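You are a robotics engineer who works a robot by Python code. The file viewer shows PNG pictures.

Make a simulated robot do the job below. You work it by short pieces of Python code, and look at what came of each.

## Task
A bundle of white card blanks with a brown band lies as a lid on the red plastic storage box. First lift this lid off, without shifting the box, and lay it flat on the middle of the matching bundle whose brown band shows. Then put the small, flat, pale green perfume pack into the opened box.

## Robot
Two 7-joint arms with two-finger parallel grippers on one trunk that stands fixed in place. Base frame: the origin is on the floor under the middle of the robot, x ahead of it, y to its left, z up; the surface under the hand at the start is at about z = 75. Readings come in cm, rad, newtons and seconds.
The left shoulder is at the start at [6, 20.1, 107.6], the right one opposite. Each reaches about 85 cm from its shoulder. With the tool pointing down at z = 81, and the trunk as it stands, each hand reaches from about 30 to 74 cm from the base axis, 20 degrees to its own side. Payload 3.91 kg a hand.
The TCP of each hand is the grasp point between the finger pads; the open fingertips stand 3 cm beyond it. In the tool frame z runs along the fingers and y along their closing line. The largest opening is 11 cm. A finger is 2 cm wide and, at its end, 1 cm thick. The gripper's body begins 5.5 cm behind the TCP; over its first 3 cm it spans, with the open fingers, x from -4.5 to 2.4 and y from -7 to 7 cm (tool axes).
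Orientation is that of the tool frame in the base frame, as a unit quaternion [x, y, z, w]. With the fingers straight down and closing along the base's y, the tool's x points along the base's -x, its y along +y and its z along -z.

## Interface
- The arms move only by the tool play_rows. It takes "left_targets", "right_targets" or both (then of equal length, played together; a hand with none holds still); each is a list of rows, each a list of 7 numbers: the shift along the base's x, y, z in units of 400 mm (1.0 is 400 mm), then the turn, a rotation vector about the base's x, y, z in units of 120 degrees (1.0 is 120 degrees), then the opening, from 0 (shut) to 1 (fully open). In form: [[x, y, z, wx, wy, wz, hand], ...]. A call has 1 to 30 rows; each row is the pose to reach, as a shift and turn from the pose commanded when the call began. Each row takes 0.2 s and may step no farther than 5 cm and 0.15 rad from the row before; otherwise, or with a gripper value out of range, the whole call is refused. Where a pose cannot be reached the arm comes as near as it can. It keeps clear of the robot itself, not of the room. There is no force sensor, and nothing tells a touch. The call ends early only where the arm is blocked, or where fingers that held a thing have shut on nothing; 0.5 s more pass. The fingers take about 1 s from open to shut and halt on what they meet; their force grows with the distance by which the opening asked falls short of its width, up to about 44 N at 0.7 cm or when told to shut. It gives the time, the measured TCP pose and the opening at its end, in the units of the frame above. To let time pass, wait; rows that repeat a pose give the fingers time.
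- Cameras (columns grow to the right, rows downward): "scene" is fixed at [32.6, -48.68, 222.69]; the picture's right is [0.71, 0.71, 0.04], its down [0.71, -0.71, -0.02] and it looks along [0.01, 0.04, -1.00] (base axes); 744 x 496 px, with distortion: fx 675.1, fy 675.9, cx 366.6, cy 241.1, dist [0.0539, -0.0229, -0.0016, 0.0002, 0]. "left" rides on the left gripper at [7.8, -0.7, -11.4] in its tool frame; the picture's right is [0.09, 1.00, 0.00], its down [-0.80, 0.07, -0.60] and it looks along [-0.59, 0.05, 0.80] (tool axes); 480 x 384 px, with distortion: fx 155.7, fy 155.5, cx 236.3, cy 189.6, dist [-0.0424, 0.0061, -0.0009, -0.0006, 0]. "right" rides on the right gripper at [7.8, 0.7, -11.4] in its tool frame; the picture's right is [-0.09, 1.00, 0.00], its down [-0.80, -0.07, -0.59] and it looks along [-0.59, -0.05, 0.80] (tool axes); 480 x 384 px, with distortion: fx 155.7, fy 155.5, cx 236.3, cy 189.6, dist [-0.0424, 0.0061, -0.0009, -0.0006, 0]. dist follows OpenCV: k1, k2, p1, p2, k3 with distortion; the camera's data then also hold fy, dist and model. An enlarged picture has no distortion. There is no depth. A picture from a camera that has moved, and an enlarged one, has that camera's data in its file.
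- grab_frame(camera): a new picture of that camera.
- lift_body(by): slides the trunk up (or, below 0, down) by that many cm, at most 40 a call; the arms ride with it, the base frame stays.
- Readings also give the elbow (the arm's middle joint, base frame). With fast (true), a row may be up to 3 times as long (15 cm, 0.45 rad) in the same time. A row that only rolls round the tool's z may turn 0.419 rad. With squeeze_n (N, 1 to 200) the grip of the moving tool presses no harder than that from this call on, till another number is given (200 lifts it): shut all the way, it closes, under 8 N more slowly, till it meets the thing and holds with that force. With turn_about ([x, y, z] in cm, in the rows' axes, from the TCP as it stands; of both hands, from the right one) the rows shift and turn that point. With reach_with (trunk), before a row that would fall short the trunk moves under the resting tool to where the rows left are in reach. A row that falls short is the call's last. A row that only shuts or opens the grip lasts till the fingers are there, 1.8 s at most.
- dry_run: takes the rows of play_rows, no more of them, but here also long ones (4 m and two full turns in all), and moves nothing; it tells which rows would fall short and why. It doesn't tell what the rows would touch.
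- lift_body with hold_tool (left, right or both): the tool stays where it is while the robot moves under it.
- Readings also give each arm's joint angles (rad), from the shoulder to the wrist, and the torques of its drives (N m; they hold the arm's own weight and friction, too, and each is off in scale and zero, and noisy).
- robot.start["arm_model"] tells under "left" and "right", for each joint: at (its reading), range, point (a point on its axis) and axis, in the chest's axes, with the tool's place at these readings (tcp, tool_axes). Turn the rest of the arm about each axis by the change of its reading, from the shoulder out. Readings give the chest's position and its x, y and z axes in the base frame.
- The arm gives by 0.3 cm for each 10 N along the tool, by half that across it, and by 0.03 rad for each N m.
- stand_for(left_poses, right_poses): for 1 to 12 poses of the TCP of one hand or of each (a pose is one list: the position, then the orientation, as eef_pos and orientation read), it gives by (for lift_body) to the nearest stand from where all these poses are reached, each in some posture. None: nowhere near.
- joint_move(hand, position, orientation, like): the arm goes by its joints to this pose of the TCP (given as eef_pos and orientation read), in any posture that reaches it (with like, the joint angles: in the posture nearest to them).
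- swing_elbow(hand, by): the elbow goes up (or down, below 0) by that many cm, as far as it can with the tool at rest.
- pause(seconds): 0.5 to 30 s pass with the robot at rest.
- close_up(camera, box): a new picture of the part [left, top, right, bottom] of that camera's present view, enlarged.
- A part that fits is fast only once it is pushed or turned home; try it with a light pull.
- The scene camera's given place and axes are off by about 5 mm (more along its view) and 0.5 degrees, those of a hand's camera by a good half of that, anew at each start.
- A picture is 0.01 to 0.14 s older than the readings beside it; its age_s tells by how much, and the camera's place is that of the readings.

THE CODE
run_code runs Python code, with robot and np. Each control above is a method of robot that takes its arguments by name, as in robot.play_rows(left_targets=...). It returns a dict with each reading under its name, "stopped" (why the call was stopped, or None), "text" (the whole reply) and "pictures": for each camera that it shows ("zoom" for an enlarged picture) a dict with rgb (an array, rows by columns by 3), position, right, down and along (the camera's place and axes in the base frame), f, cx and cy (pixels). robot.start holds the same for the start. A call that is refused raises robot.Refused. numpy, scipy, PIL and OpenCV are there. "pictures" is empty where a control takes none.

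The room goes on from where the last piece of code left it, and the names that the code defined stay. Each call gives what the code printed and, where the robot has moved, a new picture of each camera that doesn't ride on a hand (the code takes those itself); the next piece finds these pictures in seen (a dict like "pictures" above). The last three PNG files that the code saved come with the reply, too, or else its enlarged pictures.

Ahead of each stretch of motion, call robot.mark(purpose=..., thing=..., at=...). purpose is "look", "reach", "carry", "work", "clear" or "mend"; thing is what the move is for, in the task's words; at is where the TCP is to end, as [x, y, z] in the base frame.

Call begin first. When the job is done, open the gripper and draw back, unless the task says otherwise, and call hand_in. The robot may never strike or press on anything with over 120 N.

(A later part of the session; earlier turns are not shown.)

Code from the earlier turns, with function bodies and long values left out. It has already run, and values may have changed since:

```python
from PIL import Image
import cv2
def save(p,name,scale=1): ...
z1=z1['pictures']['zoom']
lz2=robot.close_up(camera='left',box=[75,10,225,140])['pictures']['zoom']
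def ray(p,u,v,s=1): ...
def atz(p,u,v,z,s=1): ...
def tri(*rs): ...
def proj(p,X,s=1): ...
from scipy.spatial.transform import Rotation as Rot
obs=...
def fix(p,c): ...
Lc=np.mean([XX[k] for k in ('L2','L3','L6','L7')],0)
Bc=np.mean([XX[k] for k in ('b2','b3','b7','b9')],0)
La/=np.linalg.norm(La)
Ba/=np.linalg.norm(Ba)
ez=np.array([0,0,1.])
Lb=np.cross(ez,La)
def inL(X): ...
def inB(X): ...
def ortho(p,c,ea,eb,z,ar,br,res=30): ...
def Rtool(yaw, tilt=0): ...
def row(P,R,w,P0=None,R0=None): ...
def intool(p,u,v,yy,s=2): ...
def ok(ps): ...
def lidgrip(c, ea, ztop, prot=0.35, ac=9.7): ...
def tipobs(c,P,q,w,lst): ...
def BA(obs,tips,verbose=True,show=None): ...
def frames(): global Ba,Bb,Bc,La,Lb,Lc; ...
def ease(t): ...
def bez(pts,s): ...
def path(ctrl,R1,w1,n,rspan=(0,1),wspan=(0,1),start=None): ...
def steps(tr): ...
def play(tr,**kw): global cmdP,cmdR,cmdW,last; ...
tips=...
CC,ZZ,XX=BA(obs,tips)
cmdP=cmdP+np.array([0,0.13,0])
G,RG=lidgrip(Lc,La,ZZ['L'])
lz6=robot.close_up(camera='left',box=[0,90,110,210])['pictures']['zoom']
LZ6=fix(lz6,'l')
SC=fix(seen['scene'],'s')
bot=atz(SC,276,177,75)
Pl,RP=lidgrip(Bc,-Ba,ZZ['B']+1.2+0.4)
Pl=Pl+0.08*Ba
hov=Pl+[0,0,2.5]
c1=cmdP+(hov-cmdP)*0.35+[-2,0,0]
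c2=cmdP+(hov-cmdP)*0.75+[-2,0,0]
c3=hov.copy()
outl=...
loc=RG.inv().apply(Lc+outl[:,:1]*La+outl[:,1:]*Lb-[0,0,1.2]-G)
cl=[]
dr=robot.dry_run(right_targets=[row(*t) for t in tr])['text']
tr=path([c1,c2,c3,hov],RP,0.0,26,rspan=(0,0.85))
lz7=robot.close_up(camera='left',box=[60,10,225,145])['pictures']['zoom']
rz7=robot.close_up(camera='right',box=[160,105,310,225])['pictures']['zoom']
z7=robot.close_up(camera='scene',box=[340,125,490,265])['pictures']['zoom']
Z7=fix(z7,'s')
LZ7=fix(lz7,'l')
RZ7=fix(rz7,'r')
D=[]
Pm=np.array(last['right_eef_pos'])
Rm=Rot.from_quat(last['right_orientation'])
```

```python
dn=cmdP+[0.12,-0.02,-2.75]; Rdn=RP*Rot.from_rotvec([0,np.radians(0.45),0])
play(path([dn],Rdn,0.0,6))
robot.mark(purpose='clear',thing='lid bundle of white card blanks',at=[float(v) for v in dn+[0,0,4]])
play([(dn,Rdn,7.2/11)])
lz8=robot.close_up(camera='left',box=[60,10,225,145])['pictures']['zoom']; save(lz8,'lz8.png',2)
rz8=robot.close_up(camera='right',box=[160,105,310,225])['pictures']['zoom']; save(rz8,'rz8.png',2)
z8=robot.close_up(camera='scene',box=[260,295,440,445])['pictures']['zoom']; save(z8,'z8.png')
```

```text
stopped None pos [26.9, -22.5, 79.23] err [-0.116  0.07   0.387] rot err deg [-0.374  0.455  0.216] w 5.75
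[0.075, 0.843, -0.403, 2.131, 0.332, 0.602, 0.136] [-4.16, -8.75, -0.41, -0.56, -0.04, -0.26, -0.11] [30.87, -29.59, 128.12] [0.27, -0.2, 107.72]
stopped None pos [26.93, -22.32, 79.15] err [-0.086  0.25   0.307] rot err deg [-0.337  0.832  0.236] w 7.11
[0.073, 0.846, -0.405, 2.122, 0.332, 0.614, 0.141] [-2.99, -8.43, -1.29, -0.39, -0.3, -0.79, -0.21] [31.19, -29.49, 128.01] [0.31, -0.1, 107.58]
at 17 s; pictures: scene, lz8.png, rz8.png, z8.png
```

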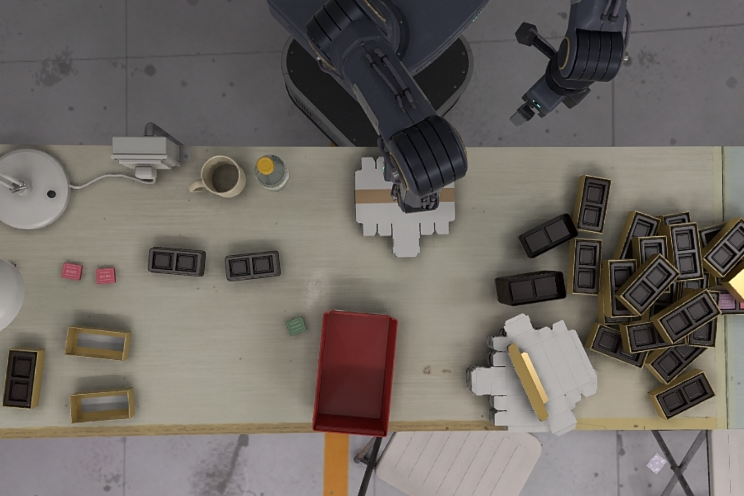

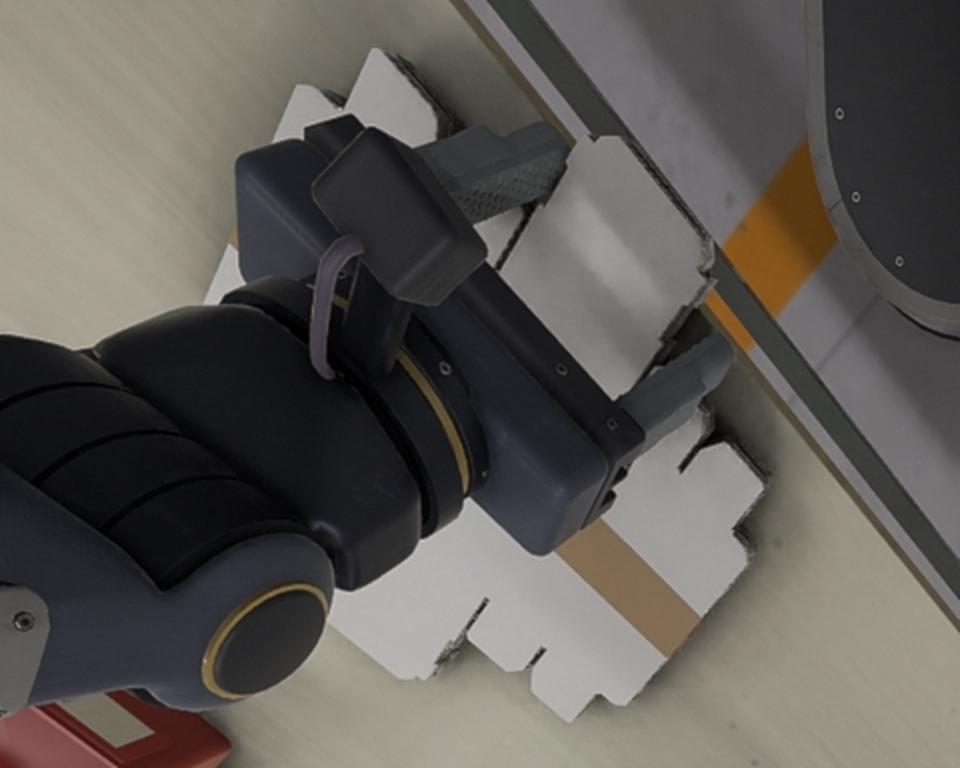

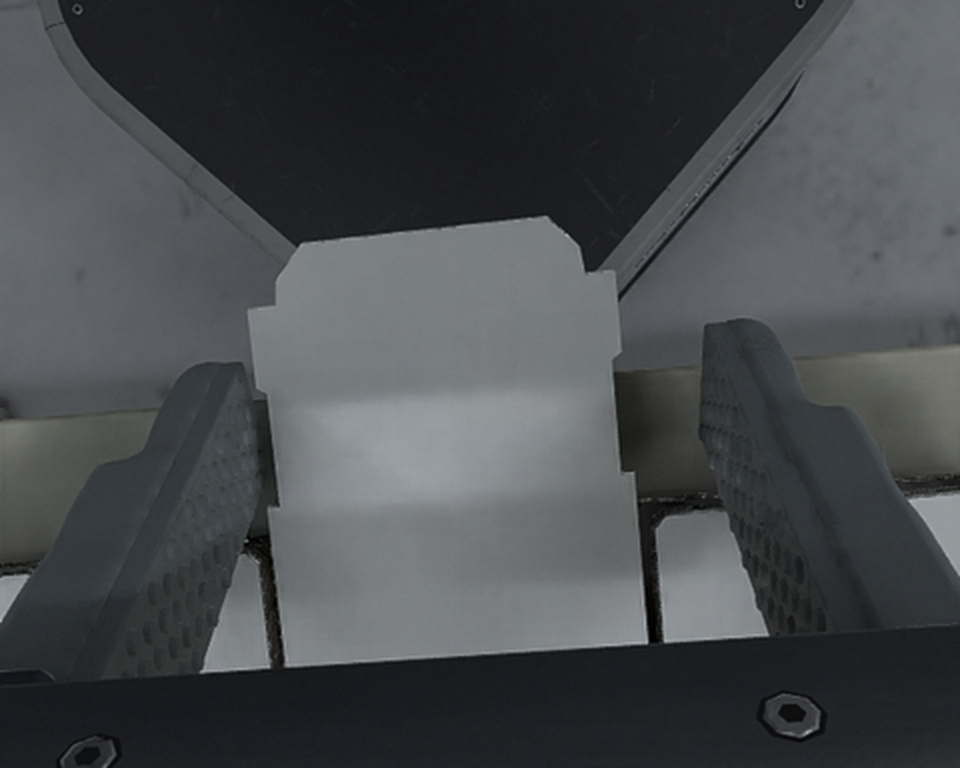

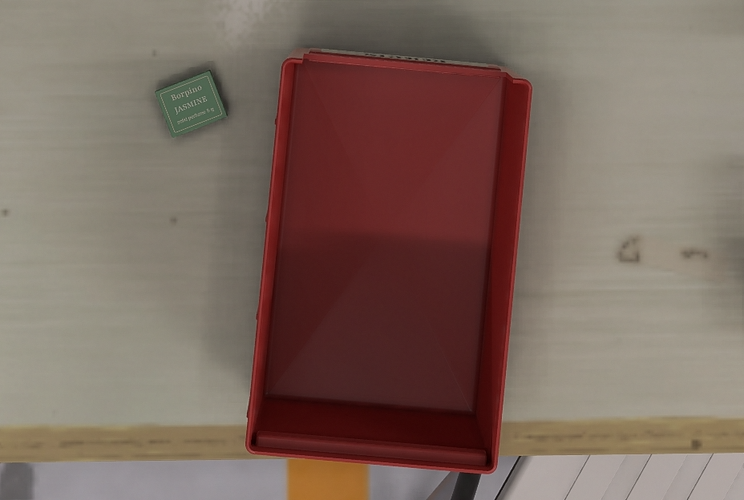

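```python
Z8=fix(z8,'s')
rim=[atz(Z8,*uv,87.25) for uv in ((281,57),(534,80),(497,474),(245,451))]
print('rim',[inL(x) for x in rim])
print('floor',[inL(atz(Z8,*uv,75.05)) for uv in ((269,396),(473,412),(302,66),(502,80))])
Xc=np.mean(rim,0); Xa=(rim[1]-rim[0]+rim[2]-rim[3])/2; hwX=np.linalg.norm(Xa)/2; Xa/=2*hwX; Xb=np.cross(ez,Xa); hlX=np.linalg.norm(rim[0]-rim[3]+rim[1]-rim[2])/4
yawX=np.degrees(np.arctan2(Xa[1],Xa[0])); print(Xc,hwX,hlX,yawX)
Pc=np.mean([XX[k] for k in ('p1','p2','p3','p4')],0); e=XX['p2']-XX['p1']+XX['p3']-XX['p4']; e2=XX['p3']-XX['p2']+XX['p4']-XX['p1']
yawP=(np.degrees(np.arctan2(e[1],e[0]))+np.degrees(np.arctan2(e2[1],e2[0]))+90)/2
print(Pc,np.linalg.norm(e)/2,np.linalg.norm(e2)/2,yawP)
def boxpts(x,y,z,n=6): return np.array([(a,b,c) for a in np.linspace(*x,n) for b in np.linspace(*y,2*n) for c in np.linspace(*z,n)])
def hand(w):
    h=w*5.5
    return np.vstack([boxpts((-1,1),(h,h+1.1),(0,3)),boxpts((-1,1),(-h-1.1,-h),(0,3)),boxpts((-1,1),(h,h+2),(-5.5,0)),boxpts((-1,1),(-h-2,-h),(-5.5,0)),boxpts((-4.5,2.4),(-7,7),(-8.5,-5.5)),boxpts((-4.5,3),(-7.2,7.2),(-10.5,-8.5)),boxpts((-4.7,4.7),(-4,4),(-20,-10.3)),boxpts((4,10.5),(-1.5,3),(-15,-10))])
def clr(P,R,w):
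    W=P+R.apply(hand(w)); a=np.abs((W-Xc)@Xa); b=np.abs((W-Xc)@Xb)
    out=np.hypot(np.maximum(0,a-hwX),np.maximum(0,b-hlX)); ins=np.maximum(0,np.minimum(hwX-0.8-a,hlX-1.2-b))
    return np.hypot(out+ins,np.maximum(0,W[:,2]-87.25)).min()
RK=Rtool(yawP,8)
def packgrip(Pc,RK,zt): 
    k=Pc.copy(); k[2]=zt+0.12+0.135; return k-RK.apply([0,0,3.0])
K=packgrip(Pc,RK,74.72); preK=K+[0,0,4]
print(K,clr(K,RK,5.5/11))
D_=Xc+1.6*Xa+1.0*Xb; D_[2]=78.3; RD=Rtool(yawX,8); print('in box',D_,clr(D_,RD,4.5/11))
tr=path([cmdP+[0,0,16],cmdP+[0,-14,17],preK+[-7,6,13],preK+[-2,-2,9],preK],RK,5.5/11,24,rspan=(0.12,0.9),wspan=(0.3,0.7)); print(steps(tr))
for P,R,w in tr: print(P.round(1),round(clr(P,R,w),1))
print(robot.dry_run(right_targets=[row(*t) for t in tr])['text'])
```

```text
rim [array([-5.62, 11.73, 87.25]), array([ 9.5 , 11.79, 87.25]), array([  9.54, -11.61,  87.25]), array([ -5.44, -11.57,  87.25])]
floor [array([ -4.48, -11.  ,  75.05]), array([  8.74, -10.86,  75.05]), array([-4.45, 10.31, 75.05]), array([ 8.55, 10.63, 75.05])]
[ 51.123 -62.735  87.25 ] 7.526401804007263 11.671953043877123 39.14769483397152
[ 36.261 -65.61   75.38 ] 3.7534059692223267 3.1293992270044306 66.32380344489178
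[ 36.093 -65.992  77.946] 1.3071546894579322
in box [ 51.733 -60.949  78.3  ] 1.8712231537521404
(np.float64(4.494316649272528), 0.1000609455292292)
[ 27.  -22.6  79.2] 21.3
[ 27.  -22.6  80.4] 21.7
[ 27.  -22.8  82. ] 22.2
[ 27.  -23.3  84. ] 22.9
[ 27.  -24.3  86.1] 23.6
[ 27.1 -25.8  88.1] 23.9
[ 27.2 -27.9  90. ] 23.3
[ 27.3 -30.8  91.5] 21.7
[ 27.6 -34.3  92.6] 19.3
[ 28.  -38.3  93.4] 16.5
[ 28.4 -42.6  93.7] 13.6
[ 29.1 -47.1  93.7] 11.2
[ 29.8 -51.4  93.3] 8.8
[ 30.6 -55.4  92.6] 5.0
[ 31.5 -58.8  91.7] 2.9
[ 32.4 -61.5  90.6] 2.6
[ 33.2 -63.6  89.2] 3.4
[ 34.  -65.   87.8] 3.8
[ 34.7 -65.8  86.4] 3.9
[ 35.2 -66.2  85. ] 3.8
[ 35.6 -66.2  83.8] 3.1
[ 35.9 -66.1  82.8] 2.3
[ 36.  -66.   82.2] 1.8
[ 36.1 -66.   81.9] 1.6
every row is in reach
at 17 s; pictures: scene
```

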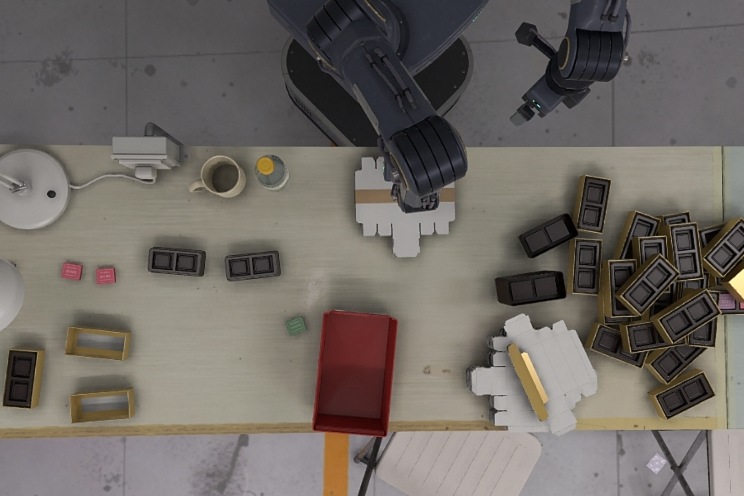

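```python
RK=Rtool(yawP,10); ux=np.array([np.cos(np.radians(yawP)),np.sin(np.radians(yawP)),0])
K=packgrip(Pc-0.15*ux,RK,74.72); preK=K-RK.apply([0,0,4.0])
tr=path([cmdP+[0,0,16],cmdP+[0,-14,18],preK+[-7,6,14],preK+[-2,-2,9],preK],RK,5.5/11,24,rspan=(0.12,0.9),wspan=(0.3,0.7)); print(steps(tr),min(clr(*t) for t in tr),clr(K,RK,0.5))
robot.mark(purpose='reach',thing='small, flat, pale green perfume pack',at=[float(v) for v in K])
play(tr)
r9=robot.grab_frame(camera='right')['pictures']['right']; save(r9,'r9.png',2)
rz9=robot.close_up(camera='right',box=[180,105,300,201])['pictures']['zoom']; save(rz9,'rz9.png',2)
lz9=robot.close_up(camera='left',box=[0,10,225,190])['pictures']['zoom']; save(lz9,'lz9.png',2)
```

```text
(np.float64(4.588150293803763), 0.09932507197521097) 2.618622926319721 1.8078648874372378
stopped None pos [35.42, -66.8, 81.96] err [-0.293  0.06   0.091] rot err deg [0.033 0.017 0.006] w 5.66
[0.735, 0.986, -0.733, 0.981, 0.634, 1.162, 0.623] [-4.1, -17.75, -2.49, -4.41, 0.21, 0.18, -0.06] [26.88, -44.3, 118.63] [0.15, -0.18, 107.45]
at 22 s; pictures: scene, r9.png, rz9.png, lz9.png
```

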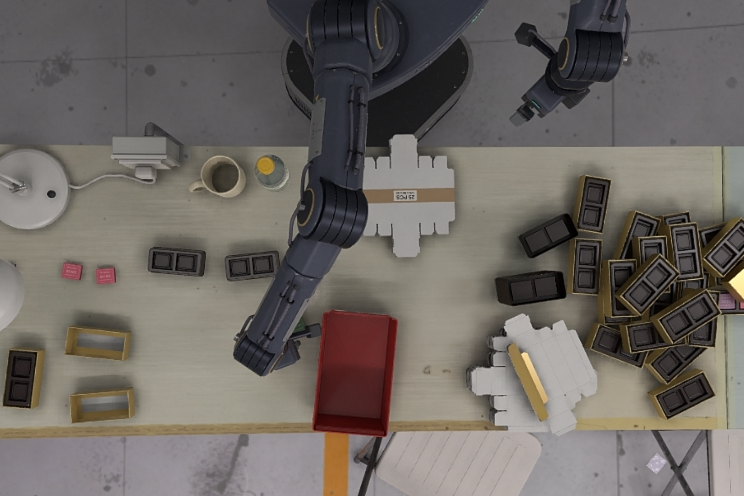

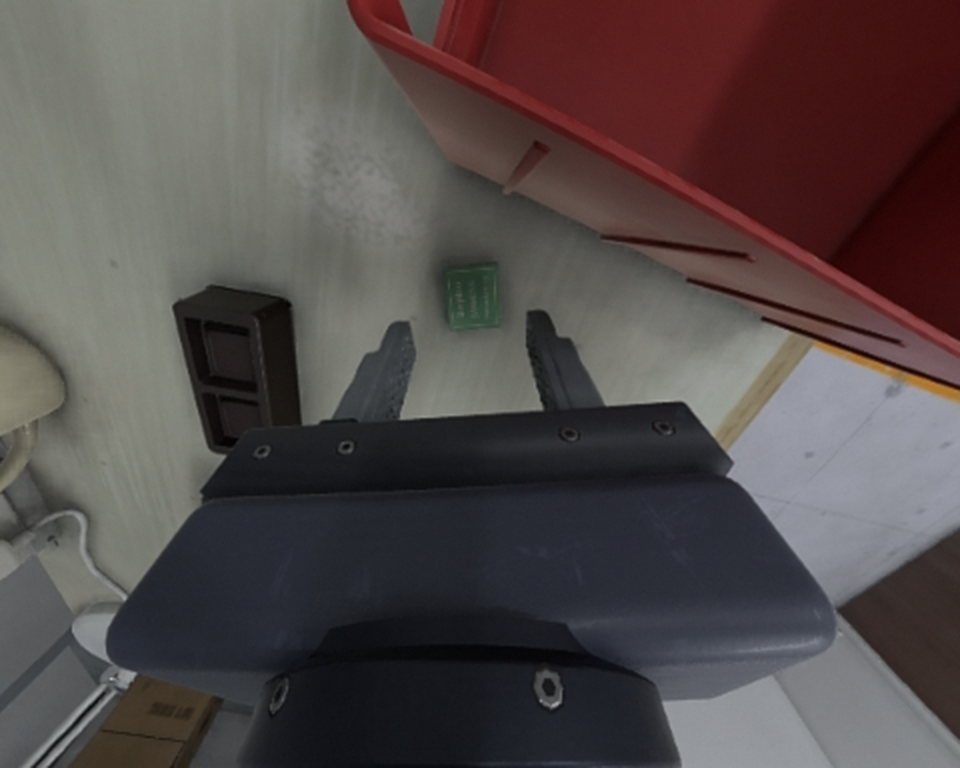

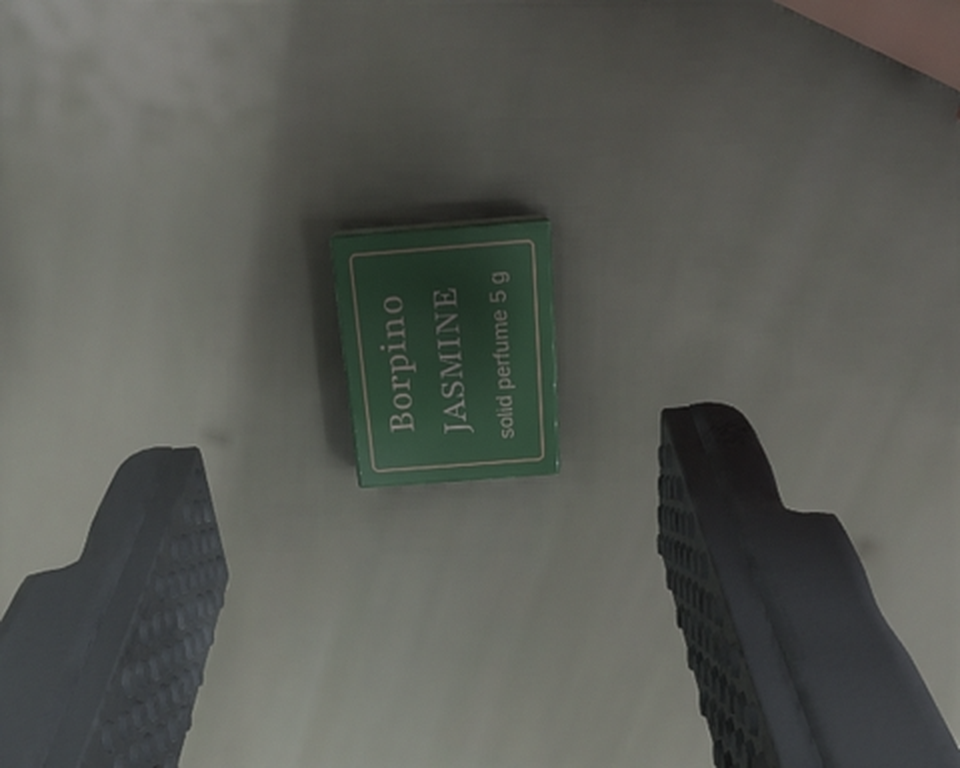

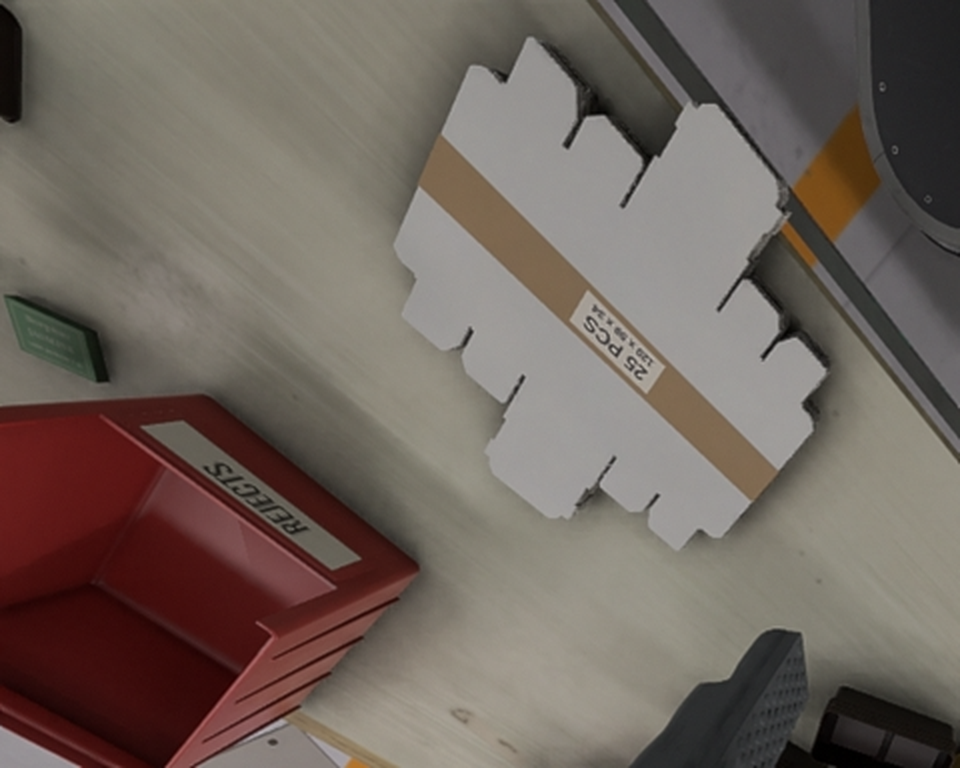

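```python
RZ9=fix(rz9,'r')
new={'p1':(358,487),'p2':(331,237),'p3':(551,221),'p4':(560,473)}
for k,uv in new.items(): print(k,atz(RZ9,*uv,ZZ['P'],2)-XX[k]); obs[k][1].append(('r',rz9,*uv,2))
CC,ZZ,XX=BA(obs,tips)
RZ9=fix(rz9,'r'); Q={k:atz(RZ9,*uv,ZZ['P'],2) for k,uv in new.items()}
Pc=np.mean(list(Q.values()),0); e=Q['p2']-Q['p1']+Q['p3']-Q['p4']; e2=Q['p3']-Q['p2']+Q['p4']-Q['p1']
print(Pc,np.linalg.norm(e)/2,np.linalg.norm(e2)/2,np.degrees(np.arctan2(e[1],e[0])),np.degrees(np.arctan2(e2[1],e2[0])))
```

```text
p1 [-0.201  0.211 -0.002]
p2 [-0.077  0.151  0.002]
p3 [-0.04   0.144  0.001]
p4 [-0.113  0.154 -0.001]
cost 57.43758614015737 402 hw 0.9545511804443083
[[ 0.401  0.458  0.582]
 [ 0.051  0.127  0.574]
 [-0.167  0.112 -0.085]] [[ 0.278  0.142  0.332]
 [ 0.17   0.039  0.111]
 [ 0.099 -0.259 -0.202]]
{'B': np.float64(76.04), 'L': np.float64(88.48), 'P': np.float64(75.47), 'T': np.float64(74.81)} [0.086 0.079 0.103 0.14 ]
[ 36.177 -65.439  75.47 ] 3.7427230965245015 3.184443146400481 65.48764885626531 -24.480898852034734
at 22 s; pictures: none, as the robot has not moved
```

```python
cmdP=cmdP+np.array([-0.25,0.06,0.08])
yawP=65.5; RK=Rtool(yawP,10)
K=packgrip(Pc-0.1*ux,RK,74.77); print(K,clr(K,RK,0.45))
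tr=path([K],RK,4.6/11,6); tr.append((K,RK,0.0))
play(tr,squeeze_n=12)
rz10=robot.close_up(camera='right',box=[180,120,300,216])['pictures']['zoom']; save(rz10,'rz10.png',2)
lz10=robot.close_up(camera='left',box=[0,66,45,108])['pictures']['zoom']; save(lz10,'lz10.png',2)
```

```text
[ 35.92  -66.004  77.979] 1.807150211570936
stopped None pos [35.96, -66.09, 78.13] err [ 0.04  -0.086  0.151] rot err deg [-0.096  0.117  0.004] w 3.15
[0.749, 1.052, -0.705, 0.977, 0.656, 1.093, 0.635] [-3.74, -16.21, -2.24, -4.15, 0.12, -0.04, 0.03] [27.73, -44.82, 116.68] [0.14, -0.14, 107.45]
at 25 s; pictures: scene, rz10.png, lz10.png
```

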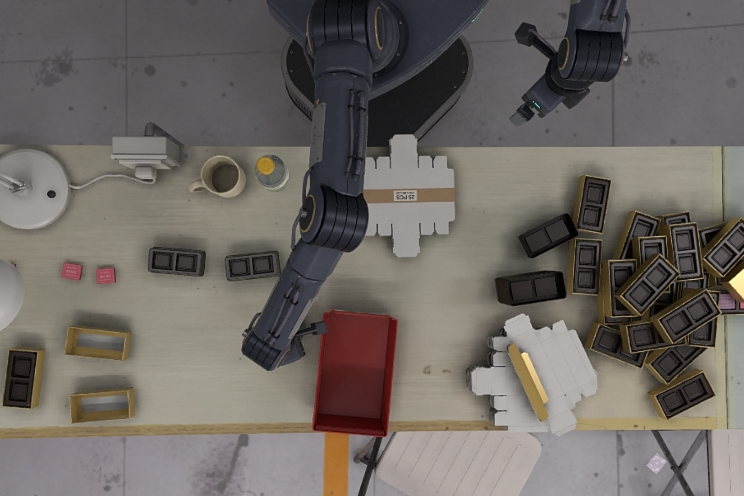

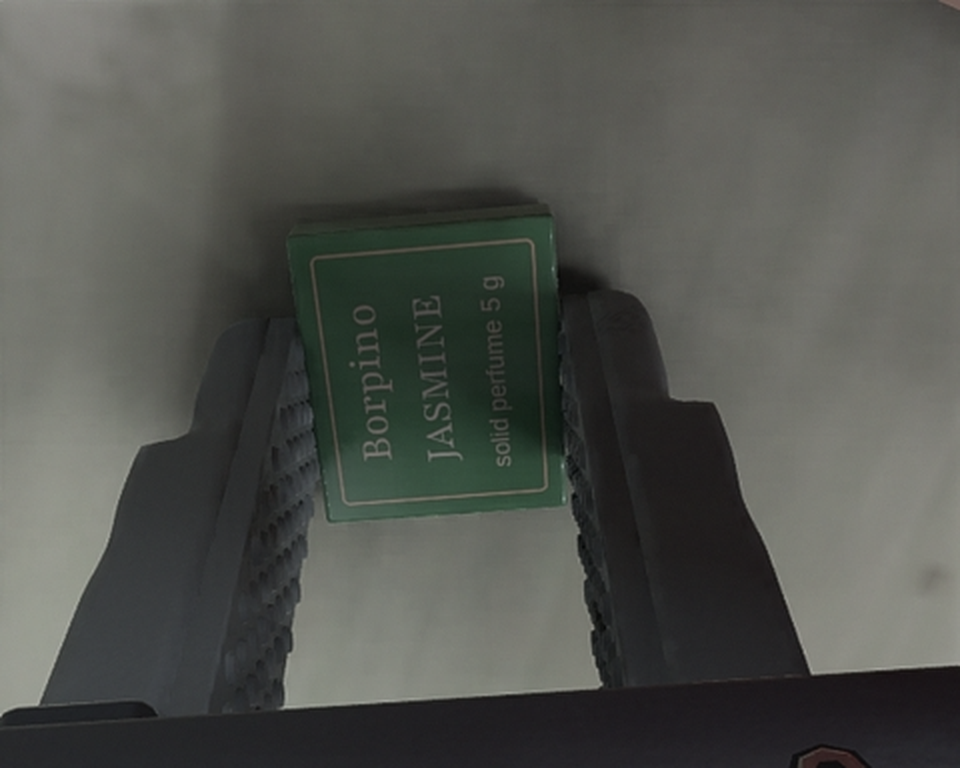

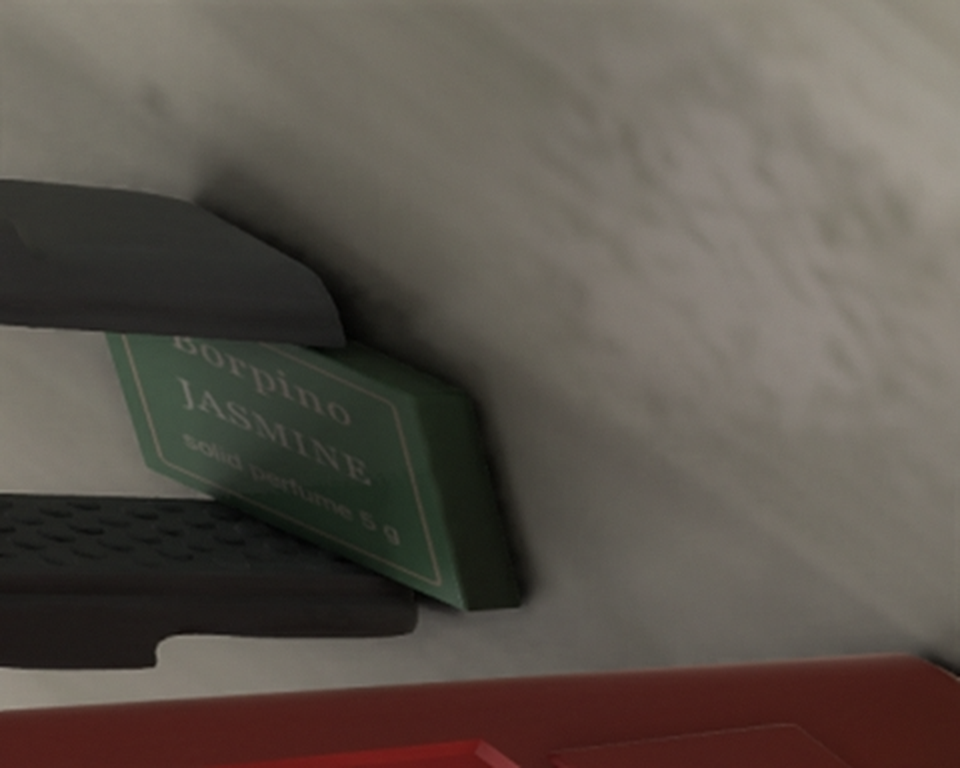

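```python
frames()
lz11=robot.close_up(camera='left',box=[10,105,60,145])['pictures']['zoom']
Image.fromarray(np.clip(lz11['rgb']*2.0,0,255).astype(np.uint8)).resize((960,768),Image.LANCZOS).save('lz11.png')
Z8=fix(z8,'s'); LZ9=fix(lz9,'l'); R9=fix(r9,'r')
rim=[atz(Z8,*uv,87.28) for uv in ((281,57),(534,80),(497,474),(245,451))]; Xc=np.mean(rim,0); print(Xc)
inX=lambda X: np.array([(X-Xc)@Xa,(X-Xc)@Xb,X[2]]).round(2)
print('floor corners (scene)',[inX(atz(Z8,*uv,75.05)) for uv in ((269,396),(473,412))])
for z in (74.8,75.0,75.2,75.5): print(z,inX(atz(LZ9,95,583,z,2)),inX(atz(LZ9,200,651,z,2)),inX(atz(LZ9,20,605,z,2)),'outer foot',inX(atz(LZ9,205,394,z,2)),inX(atz(LZ9,420,570,z,2)))
print('rim by hand cam',inX(atz(R9,600,152,87.28,2)),inX(atz(R9,400,52,87.28,2)))
RD=Rtool(yawX,9); D_=Xc+1.9*Xa+1.0*Xb; D_[2]=78.13+0.35
preD=D_+[0,0,3]
up=cmdP-RK.apply([0,0,20])
tr=path([up,np.r_[cmdP[:2]+[-1,-1],101],np.r_[D_[:2]+1.5*Xa[:2],101],np.r_[D_[:2]+0.5*Xa[:2],97],preD],RD,0.0,24,rspan=(0.2,0.62)); print(steps(tr))
for P,R,w in tr: print(P.round(1),round(clr(P,R,0.3),1))
print(clr(D_,RD,0.42),robot.dry_run(right_targets=[row(*t) for t in tr]+[row(D_,RD,0)])['text'])
```

```text
[ 49.584 -63.987  88.479] [ 33.303 -28.972  76.039] 11.822718996967787 11.877286004762755 39.10157354013812 134.81172130059
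[ 51.071 -62.663  87.28 ]
floor corners (scene) [array([ -6.46, -11.05,  75.05]), array([  6.74, -10.92,  75.05])]
74.8 [ -6.61 -11.89  74.8 ] [  0.39 -12.05  74.8 ] [ -9.41 -19.32  74.8 ] outer foot [-6.81 10.84 74.8 ] [ 7.3  10.62 74.8 ]
75.0 [ -6.5 -11.6  75. ] [  0.47 -11.76  75.  ] [ -9.29 -18.99  75.  ] outer foot [-6.7  11.04 75.  ] [ 7.35 10.82 75.  ]
75.2 [ -6.39 -11.31  75.2 ] [  0.55 -11.46  75.2 ] [ -9.17 -18.67  75.2 ] outer foot [-6.59 11.23 75.2 ] [ 7.4  11.01 75.2 ]
75.5 [ -6.22 -10.87  75.5 ] [  0.67 -11.02  75.5 ] [ -8.99 -18.18  75.5 ] outer foot [-6.43 11.53 75.5 ] [ 7.48 11.31 75.5 ]
rim by hand cam [-7.58  6.87 87.28] [-7.61 10.68 87.28]
(np.float64(2.7196109994984976), 0.06795463303663309)
[ 35.9 -66.1  78.5] 1.9
[ 35.8 -66.3  79.9] 2.3
[ 35.7 -66.6  81.9] 2.6
[ 35.5 -66.9  84.4] 4.1
[ 35.5 -67.1  87.1] 4.8
[ 35.7 -67.2  89.8] 4.7
[ 36.2 -67.1  92.3] 4.9
[ 37.  -66.8  94.5] 5.7
[ 38.3 -66.3  96.2] 6.7
[ 39.9 -65.6  97.5] 7.5
[ 41.8 -64.7  98.3] 7.9
[ 43.8 -63.8  98.5] 8.2
[ 45.8 -62.9  98.3] 8.2
[ 47.7 -62.2  97.6] 8.2
[ 49.3 -61.5  96.5] 8.3
[ 50.4 -61.1  95. ] 6.9
[ 51.3 -60.8  93.2] 5.0
[ 51.7 -60.6  91.1] 3.6
[ 51.9 -60.6  88.8] 3.3
[ 52.  -60.6  86.6] 3.2
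[ 52.  -60.6  84.6] 3.2
[ 52.  -60.7  83. ] 2.5
[ 51.9 -60.7  81.9] 2.5
[ 51.9 -60.7  81.5] 2.5
2.1393508752168913 every row is in reach
at 25 s; pictures: scene, lz11.png
```

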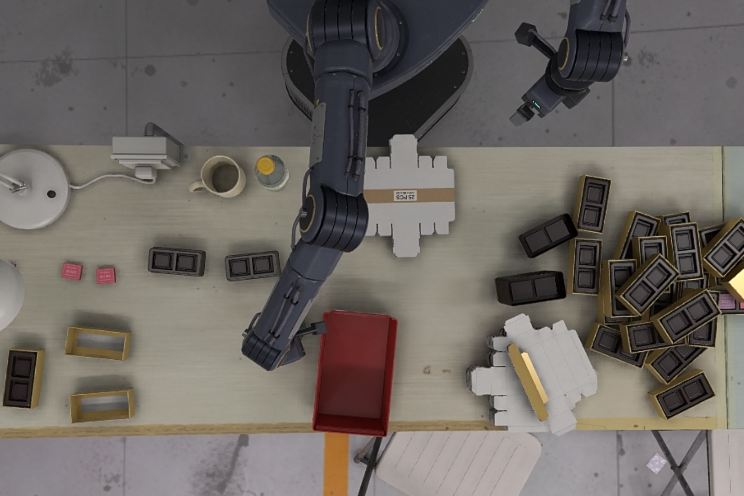

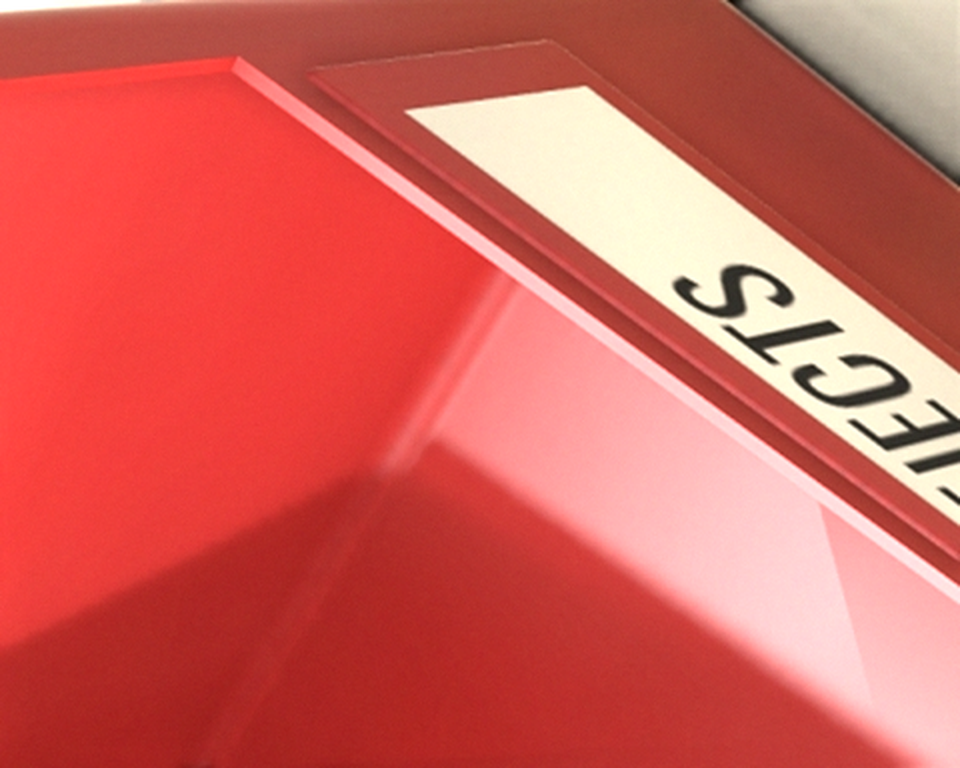

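```python
up=cmdP-RK.apply([0,0,16])
tr=path([up,np.r_[cmdP[:2]+[-1,-1],98],np.r_[D_[:2]+1.5*Xa[:2],98],np.r_[D_[:2]+0.5*Xa[:2],94.5],preD],RD,0.0,20,rspan=(0.2,0.62)); print(steps(tr))
cl=[clr(P,R,0.3) for P,R,w in tr]; print(np.round(cl,1))
assert min(cl)>1.7
robot.mark(purpose='carry',thing='pale green perfume pack, into the opened red box',at=[float(v) for v in D_])
play(tr)
r12=robot.grab_frame(camera='right')['pictures']['right']; save(r12,'r12.png',2)
lz12=robot.close_up(camera='left',box=[0,90,110,210])['pictures']['zoom']; save(lz12,'lz12.png',2)
rz12=robot.close_up(camera='right',box=[180,120,300,216])['pictures']['zoom']; save(rz12,'rz12.png',2)
```

```text
(np.float64(2.74206796315588), 0.08138162295649423)
[1.9 2.3 2.7 4.5 4.5 4.  3.9 4.3 5.  5.3 5.6 6.3 6.1 4.4 3.5 3.2 3.2 2.6
 2.5 2.5]
stopped None pos [52.0, -60.7, 81.59] err [ 0.086 -0.012  0.11 ] rot err deg [ 0.218 -0.056  0.132] w 3.15
[0.52, 1.171, -0.806, 0.714, 0.707, 1.169, 1.426] [-5.62, -18.72, -2.15, -5.32, 0.24, 0.19, 0.01] [33.13, -39.62, 114.76] [0.19, -0.15, 107.5]
at 29 s; pictures: scene, r12.png, lz12.png, rz12.png
```

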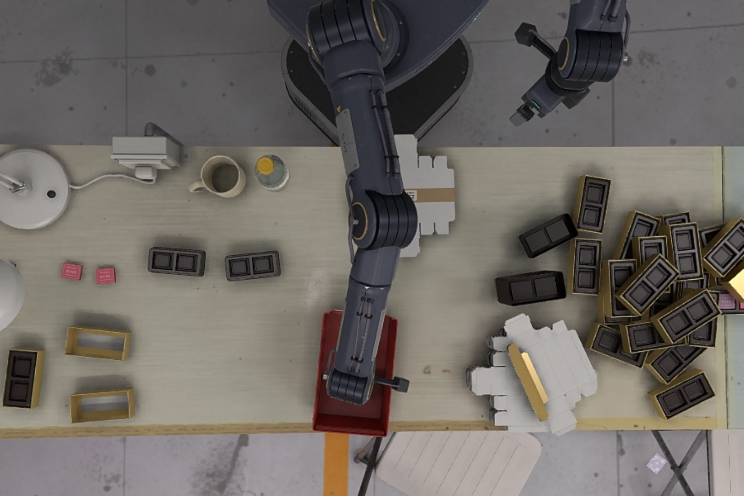

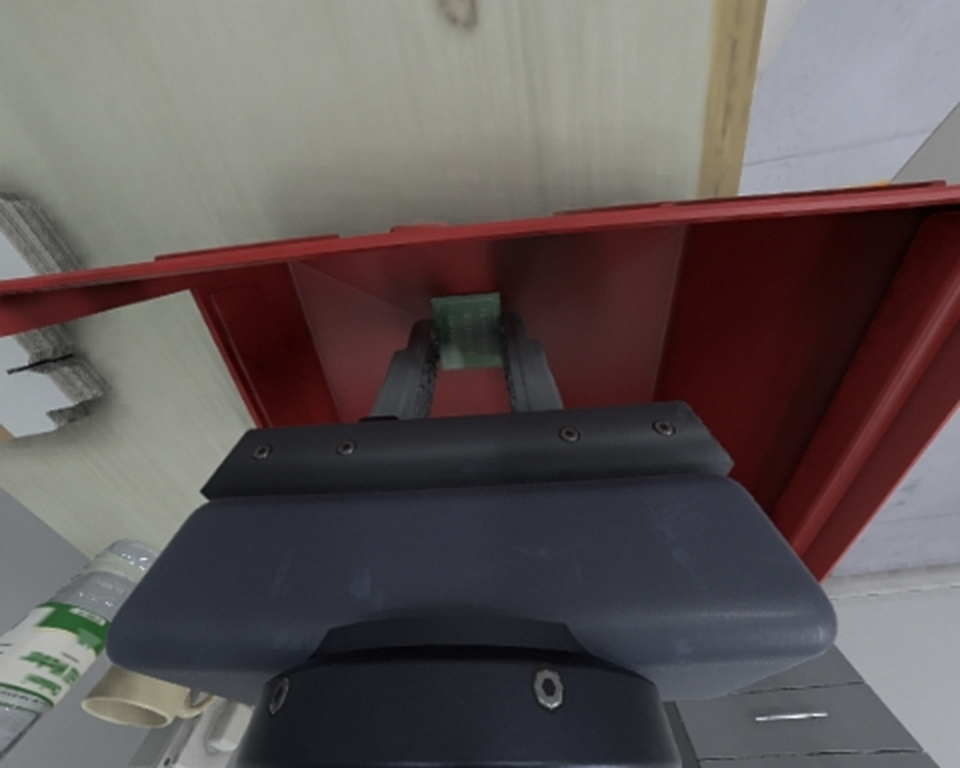

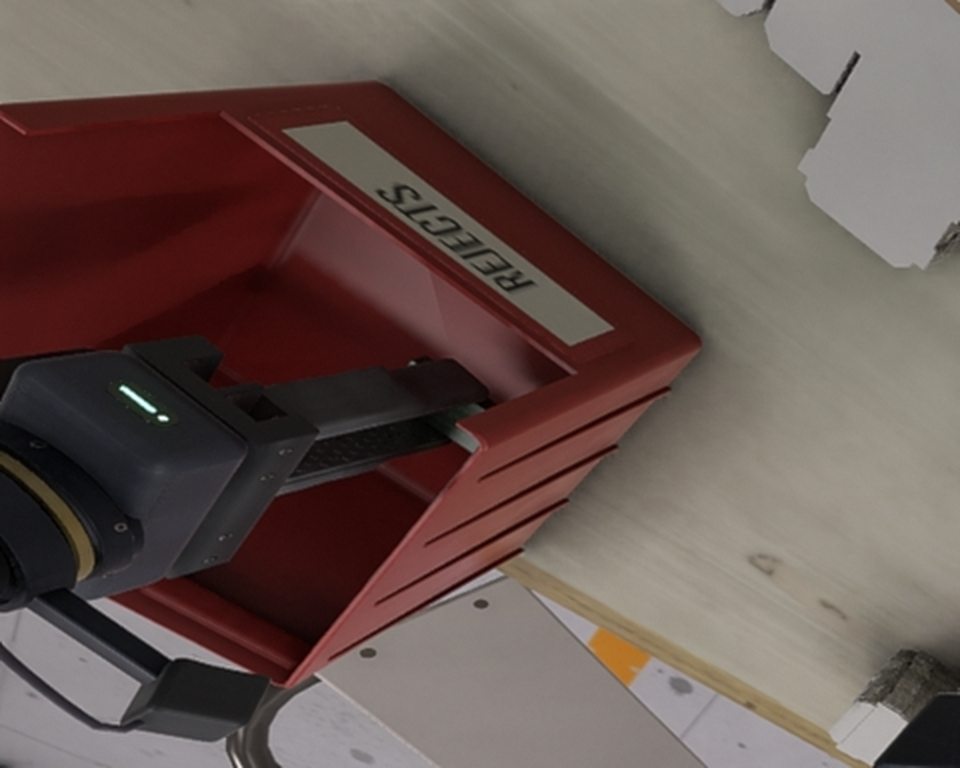

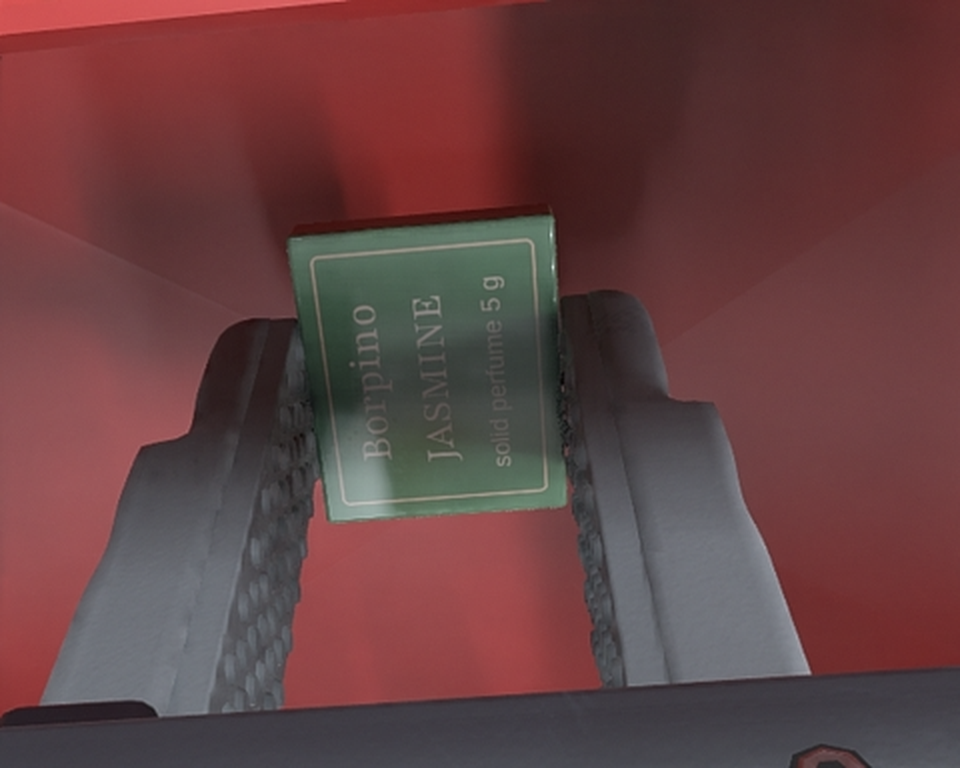

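```python
dn=cmdP+[0,0,-3.1]
play(path([dn],RD,0.0,5))
assert last['stopped'] is None
end=np.array([43.,-52.,104.])
robot.mark(purpose='clear',thing='pale green perfume pack in the red box',at=[float(v) for v in end])
w=4.6/11
tr=[(dn,RD,w)]+path([dn+[0,0,14],dn+[0,0,22],dn+[0,0,25],end],RD,w,15,start=(dn,RD,w))
cl=[clr(*t) for t in tr]; print(np.round(cl,1),steps(tr)); assert min(cl)>1.7
play(tr)
r13=robot.grab_frame(camera='right')['pictures']['right']; save(r13,'r13.png',2)
z13=robot.close_up(camera='scene',box=[260,295,440,445])['pictures']['zoom']; save(z13,'z13.png')
lz13=robot.close_up(camera='left',box=[75,10,225,140])['pictures']['zoom']; save(lz13,'lz13.png',2)
```

```text
stopped None pos [51.99, -60.75, 78.53] err [ 0.076 -0.062  0.15 ] rot err deg [ 0.149 -0.202  0.12 ] w 3.15
[0.553, 1.23, -0.787, 0.674, 0.716, 1.14, 1.426] [-4.17, -17.3, -2.12, -4.61, 0.1, -0.16, -0.08] [33.03, -39.74, 112.38] [0.17, -0.15, 107.64]
[ 2.   2.3  2.5  2.8  3.4  3.4  5.1  7.5  9.7 11.3 12.1 12.7 13.2 13.6
 13.6 13.6] (np.float64(3.4377799928089443), 0.0)
stopped None pos [43.16, -52.1, 104.04] err [ 0.16 -0.1   0.04] rot err deg [ 0.218 -0.056  0.132] w 4.64
[-0.014, 0.552, -1.065, 1.33, 0.449, 1.251, 1.436] [-3.67, -9.76, -1.5, -6.04, 0.25, 0.2, 0.02] [23.72, -29.84, 134.66] [0.16, -0.15, 107.61]
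at 34 s; pictures: scene, r13.png, z13.png, lz13.png
```

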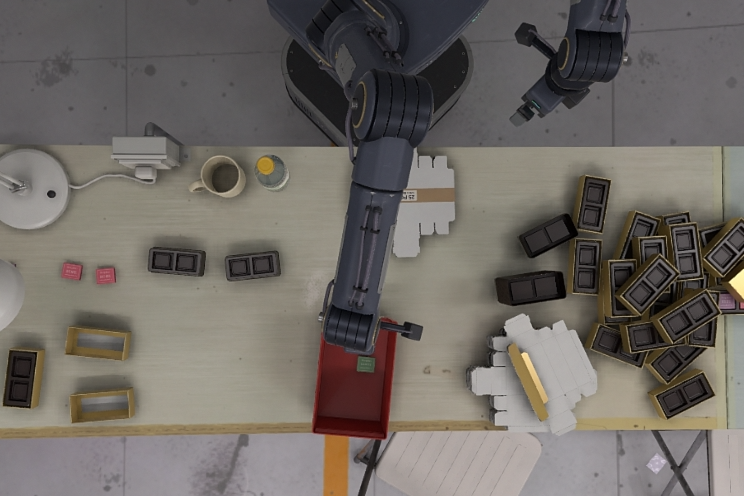

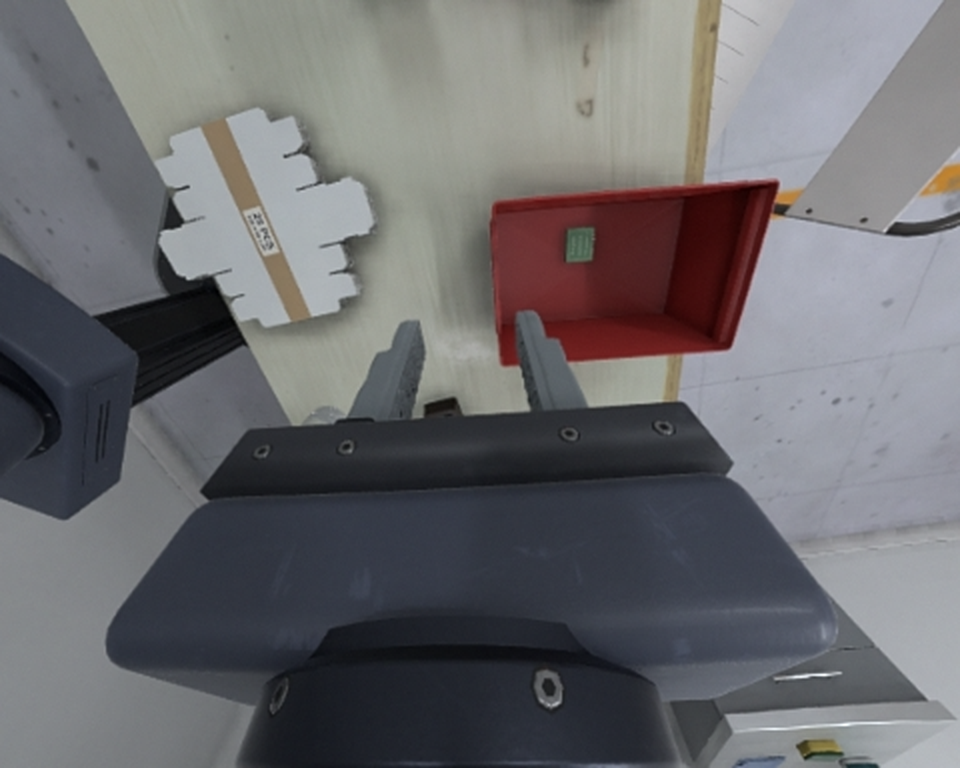

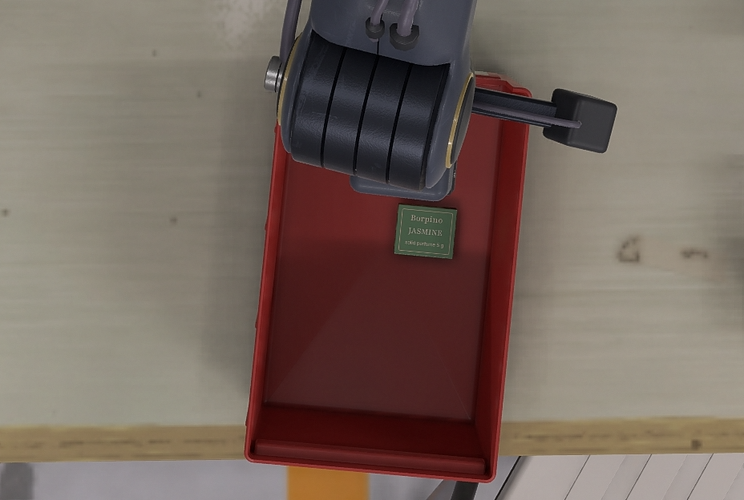

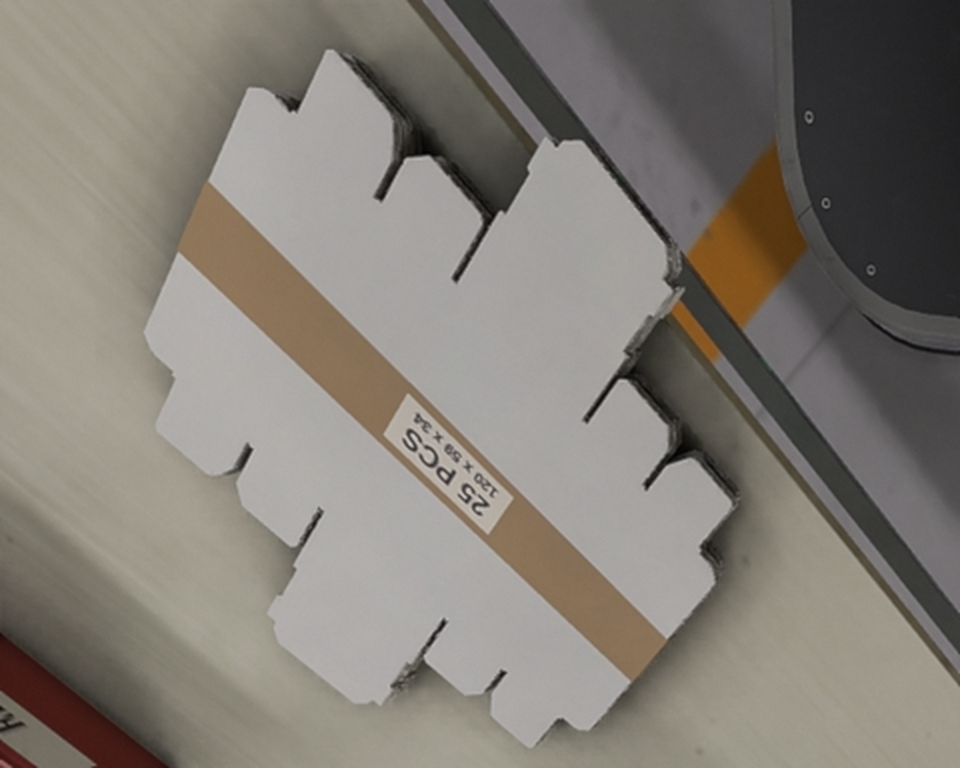

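```python
def shift(pa,pb,box,m=25):
    A=cv2.cvtColor(pa['rgb'].astype(np.uint8),cv2.COLOR_RGB2LAB)[...,1].astype(np.float32); B=cv2.cvtColor(pb['rgb'].astype(np.uint8),cv2.COLOR_RGB2LAB)[...,1].astype(np.float32)
    l,t,r,b=box; T=cv2.resize(A[t:b,l:r],None,fx=4,fy=4); S=cv2.resize(B[t-m:b+m,l-m:r+m],None,fx=4,fy=4)
    _,mx,_,loc=cv2.minMaxLoc(cv2.matchTemplate(S,T,cv2.TM_CCOEFF_NORMED)); return np.array(loc)/4-m,round(mx,2)
cmpx=(222.2-87.3)/z8['f']
for bx_ in ((235,425,275,462),(470,445,510,482),(505,72,542,92)):
    s_,m_=shift(z8,z13,bx_,15); print('after lid -> now',s_*cmpx,m_)
print('start -> after lid',shift(z1,z8,(470,450,510,482),15)[0]*cmpx,shift(z1,z8,(505,72,542,100),15)[0]*cmpx)
rz13=robot.close_up(camera='right',box=[65,45,205,170])['pictures']['zoom']; save(rz13,'rz13.png',2)
LZ13=fix(lz13,'l')
dd=[atz(LZ13,*uv,ZZ['B']+1.22,2)-XX[k] for k,uv in (('b2',(456,280)),('b3',(586,420)),('b7',(444,621)),('b9',(320,509)))]
print(np.array(dd),np.mean(dd,0))
a0=robot.start['pictures']['scene']['rgb'].astype(float); a1=robot.grab_frame(camera='scene')['pictures']['scene']['rgb'].astype(float)
Image.fromarray(np.clip(np.abs(a1-a0)*3,0,255).astype(np.uint8)).resize((1116,744)).save('diff.png')
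```

```text
after lid -> now [-0.074  0.491] 1.0
after lid -> now [-0.074  0.521] 1.0
after lid -> now [-0.119  0.268] 0.78
start -> after lid [0. 0.] [-0.03  0.03]
[[ 0.082 -0.119  1.22 ]
 [-0.04  -0.026  1.223]
 [ 0.263  0.017  1.218]
 [ 0.266  0.027  1.223]] [ 0.143 -0.025  1.221]
at 34 s; pictures: rz13.png, diff.png
```

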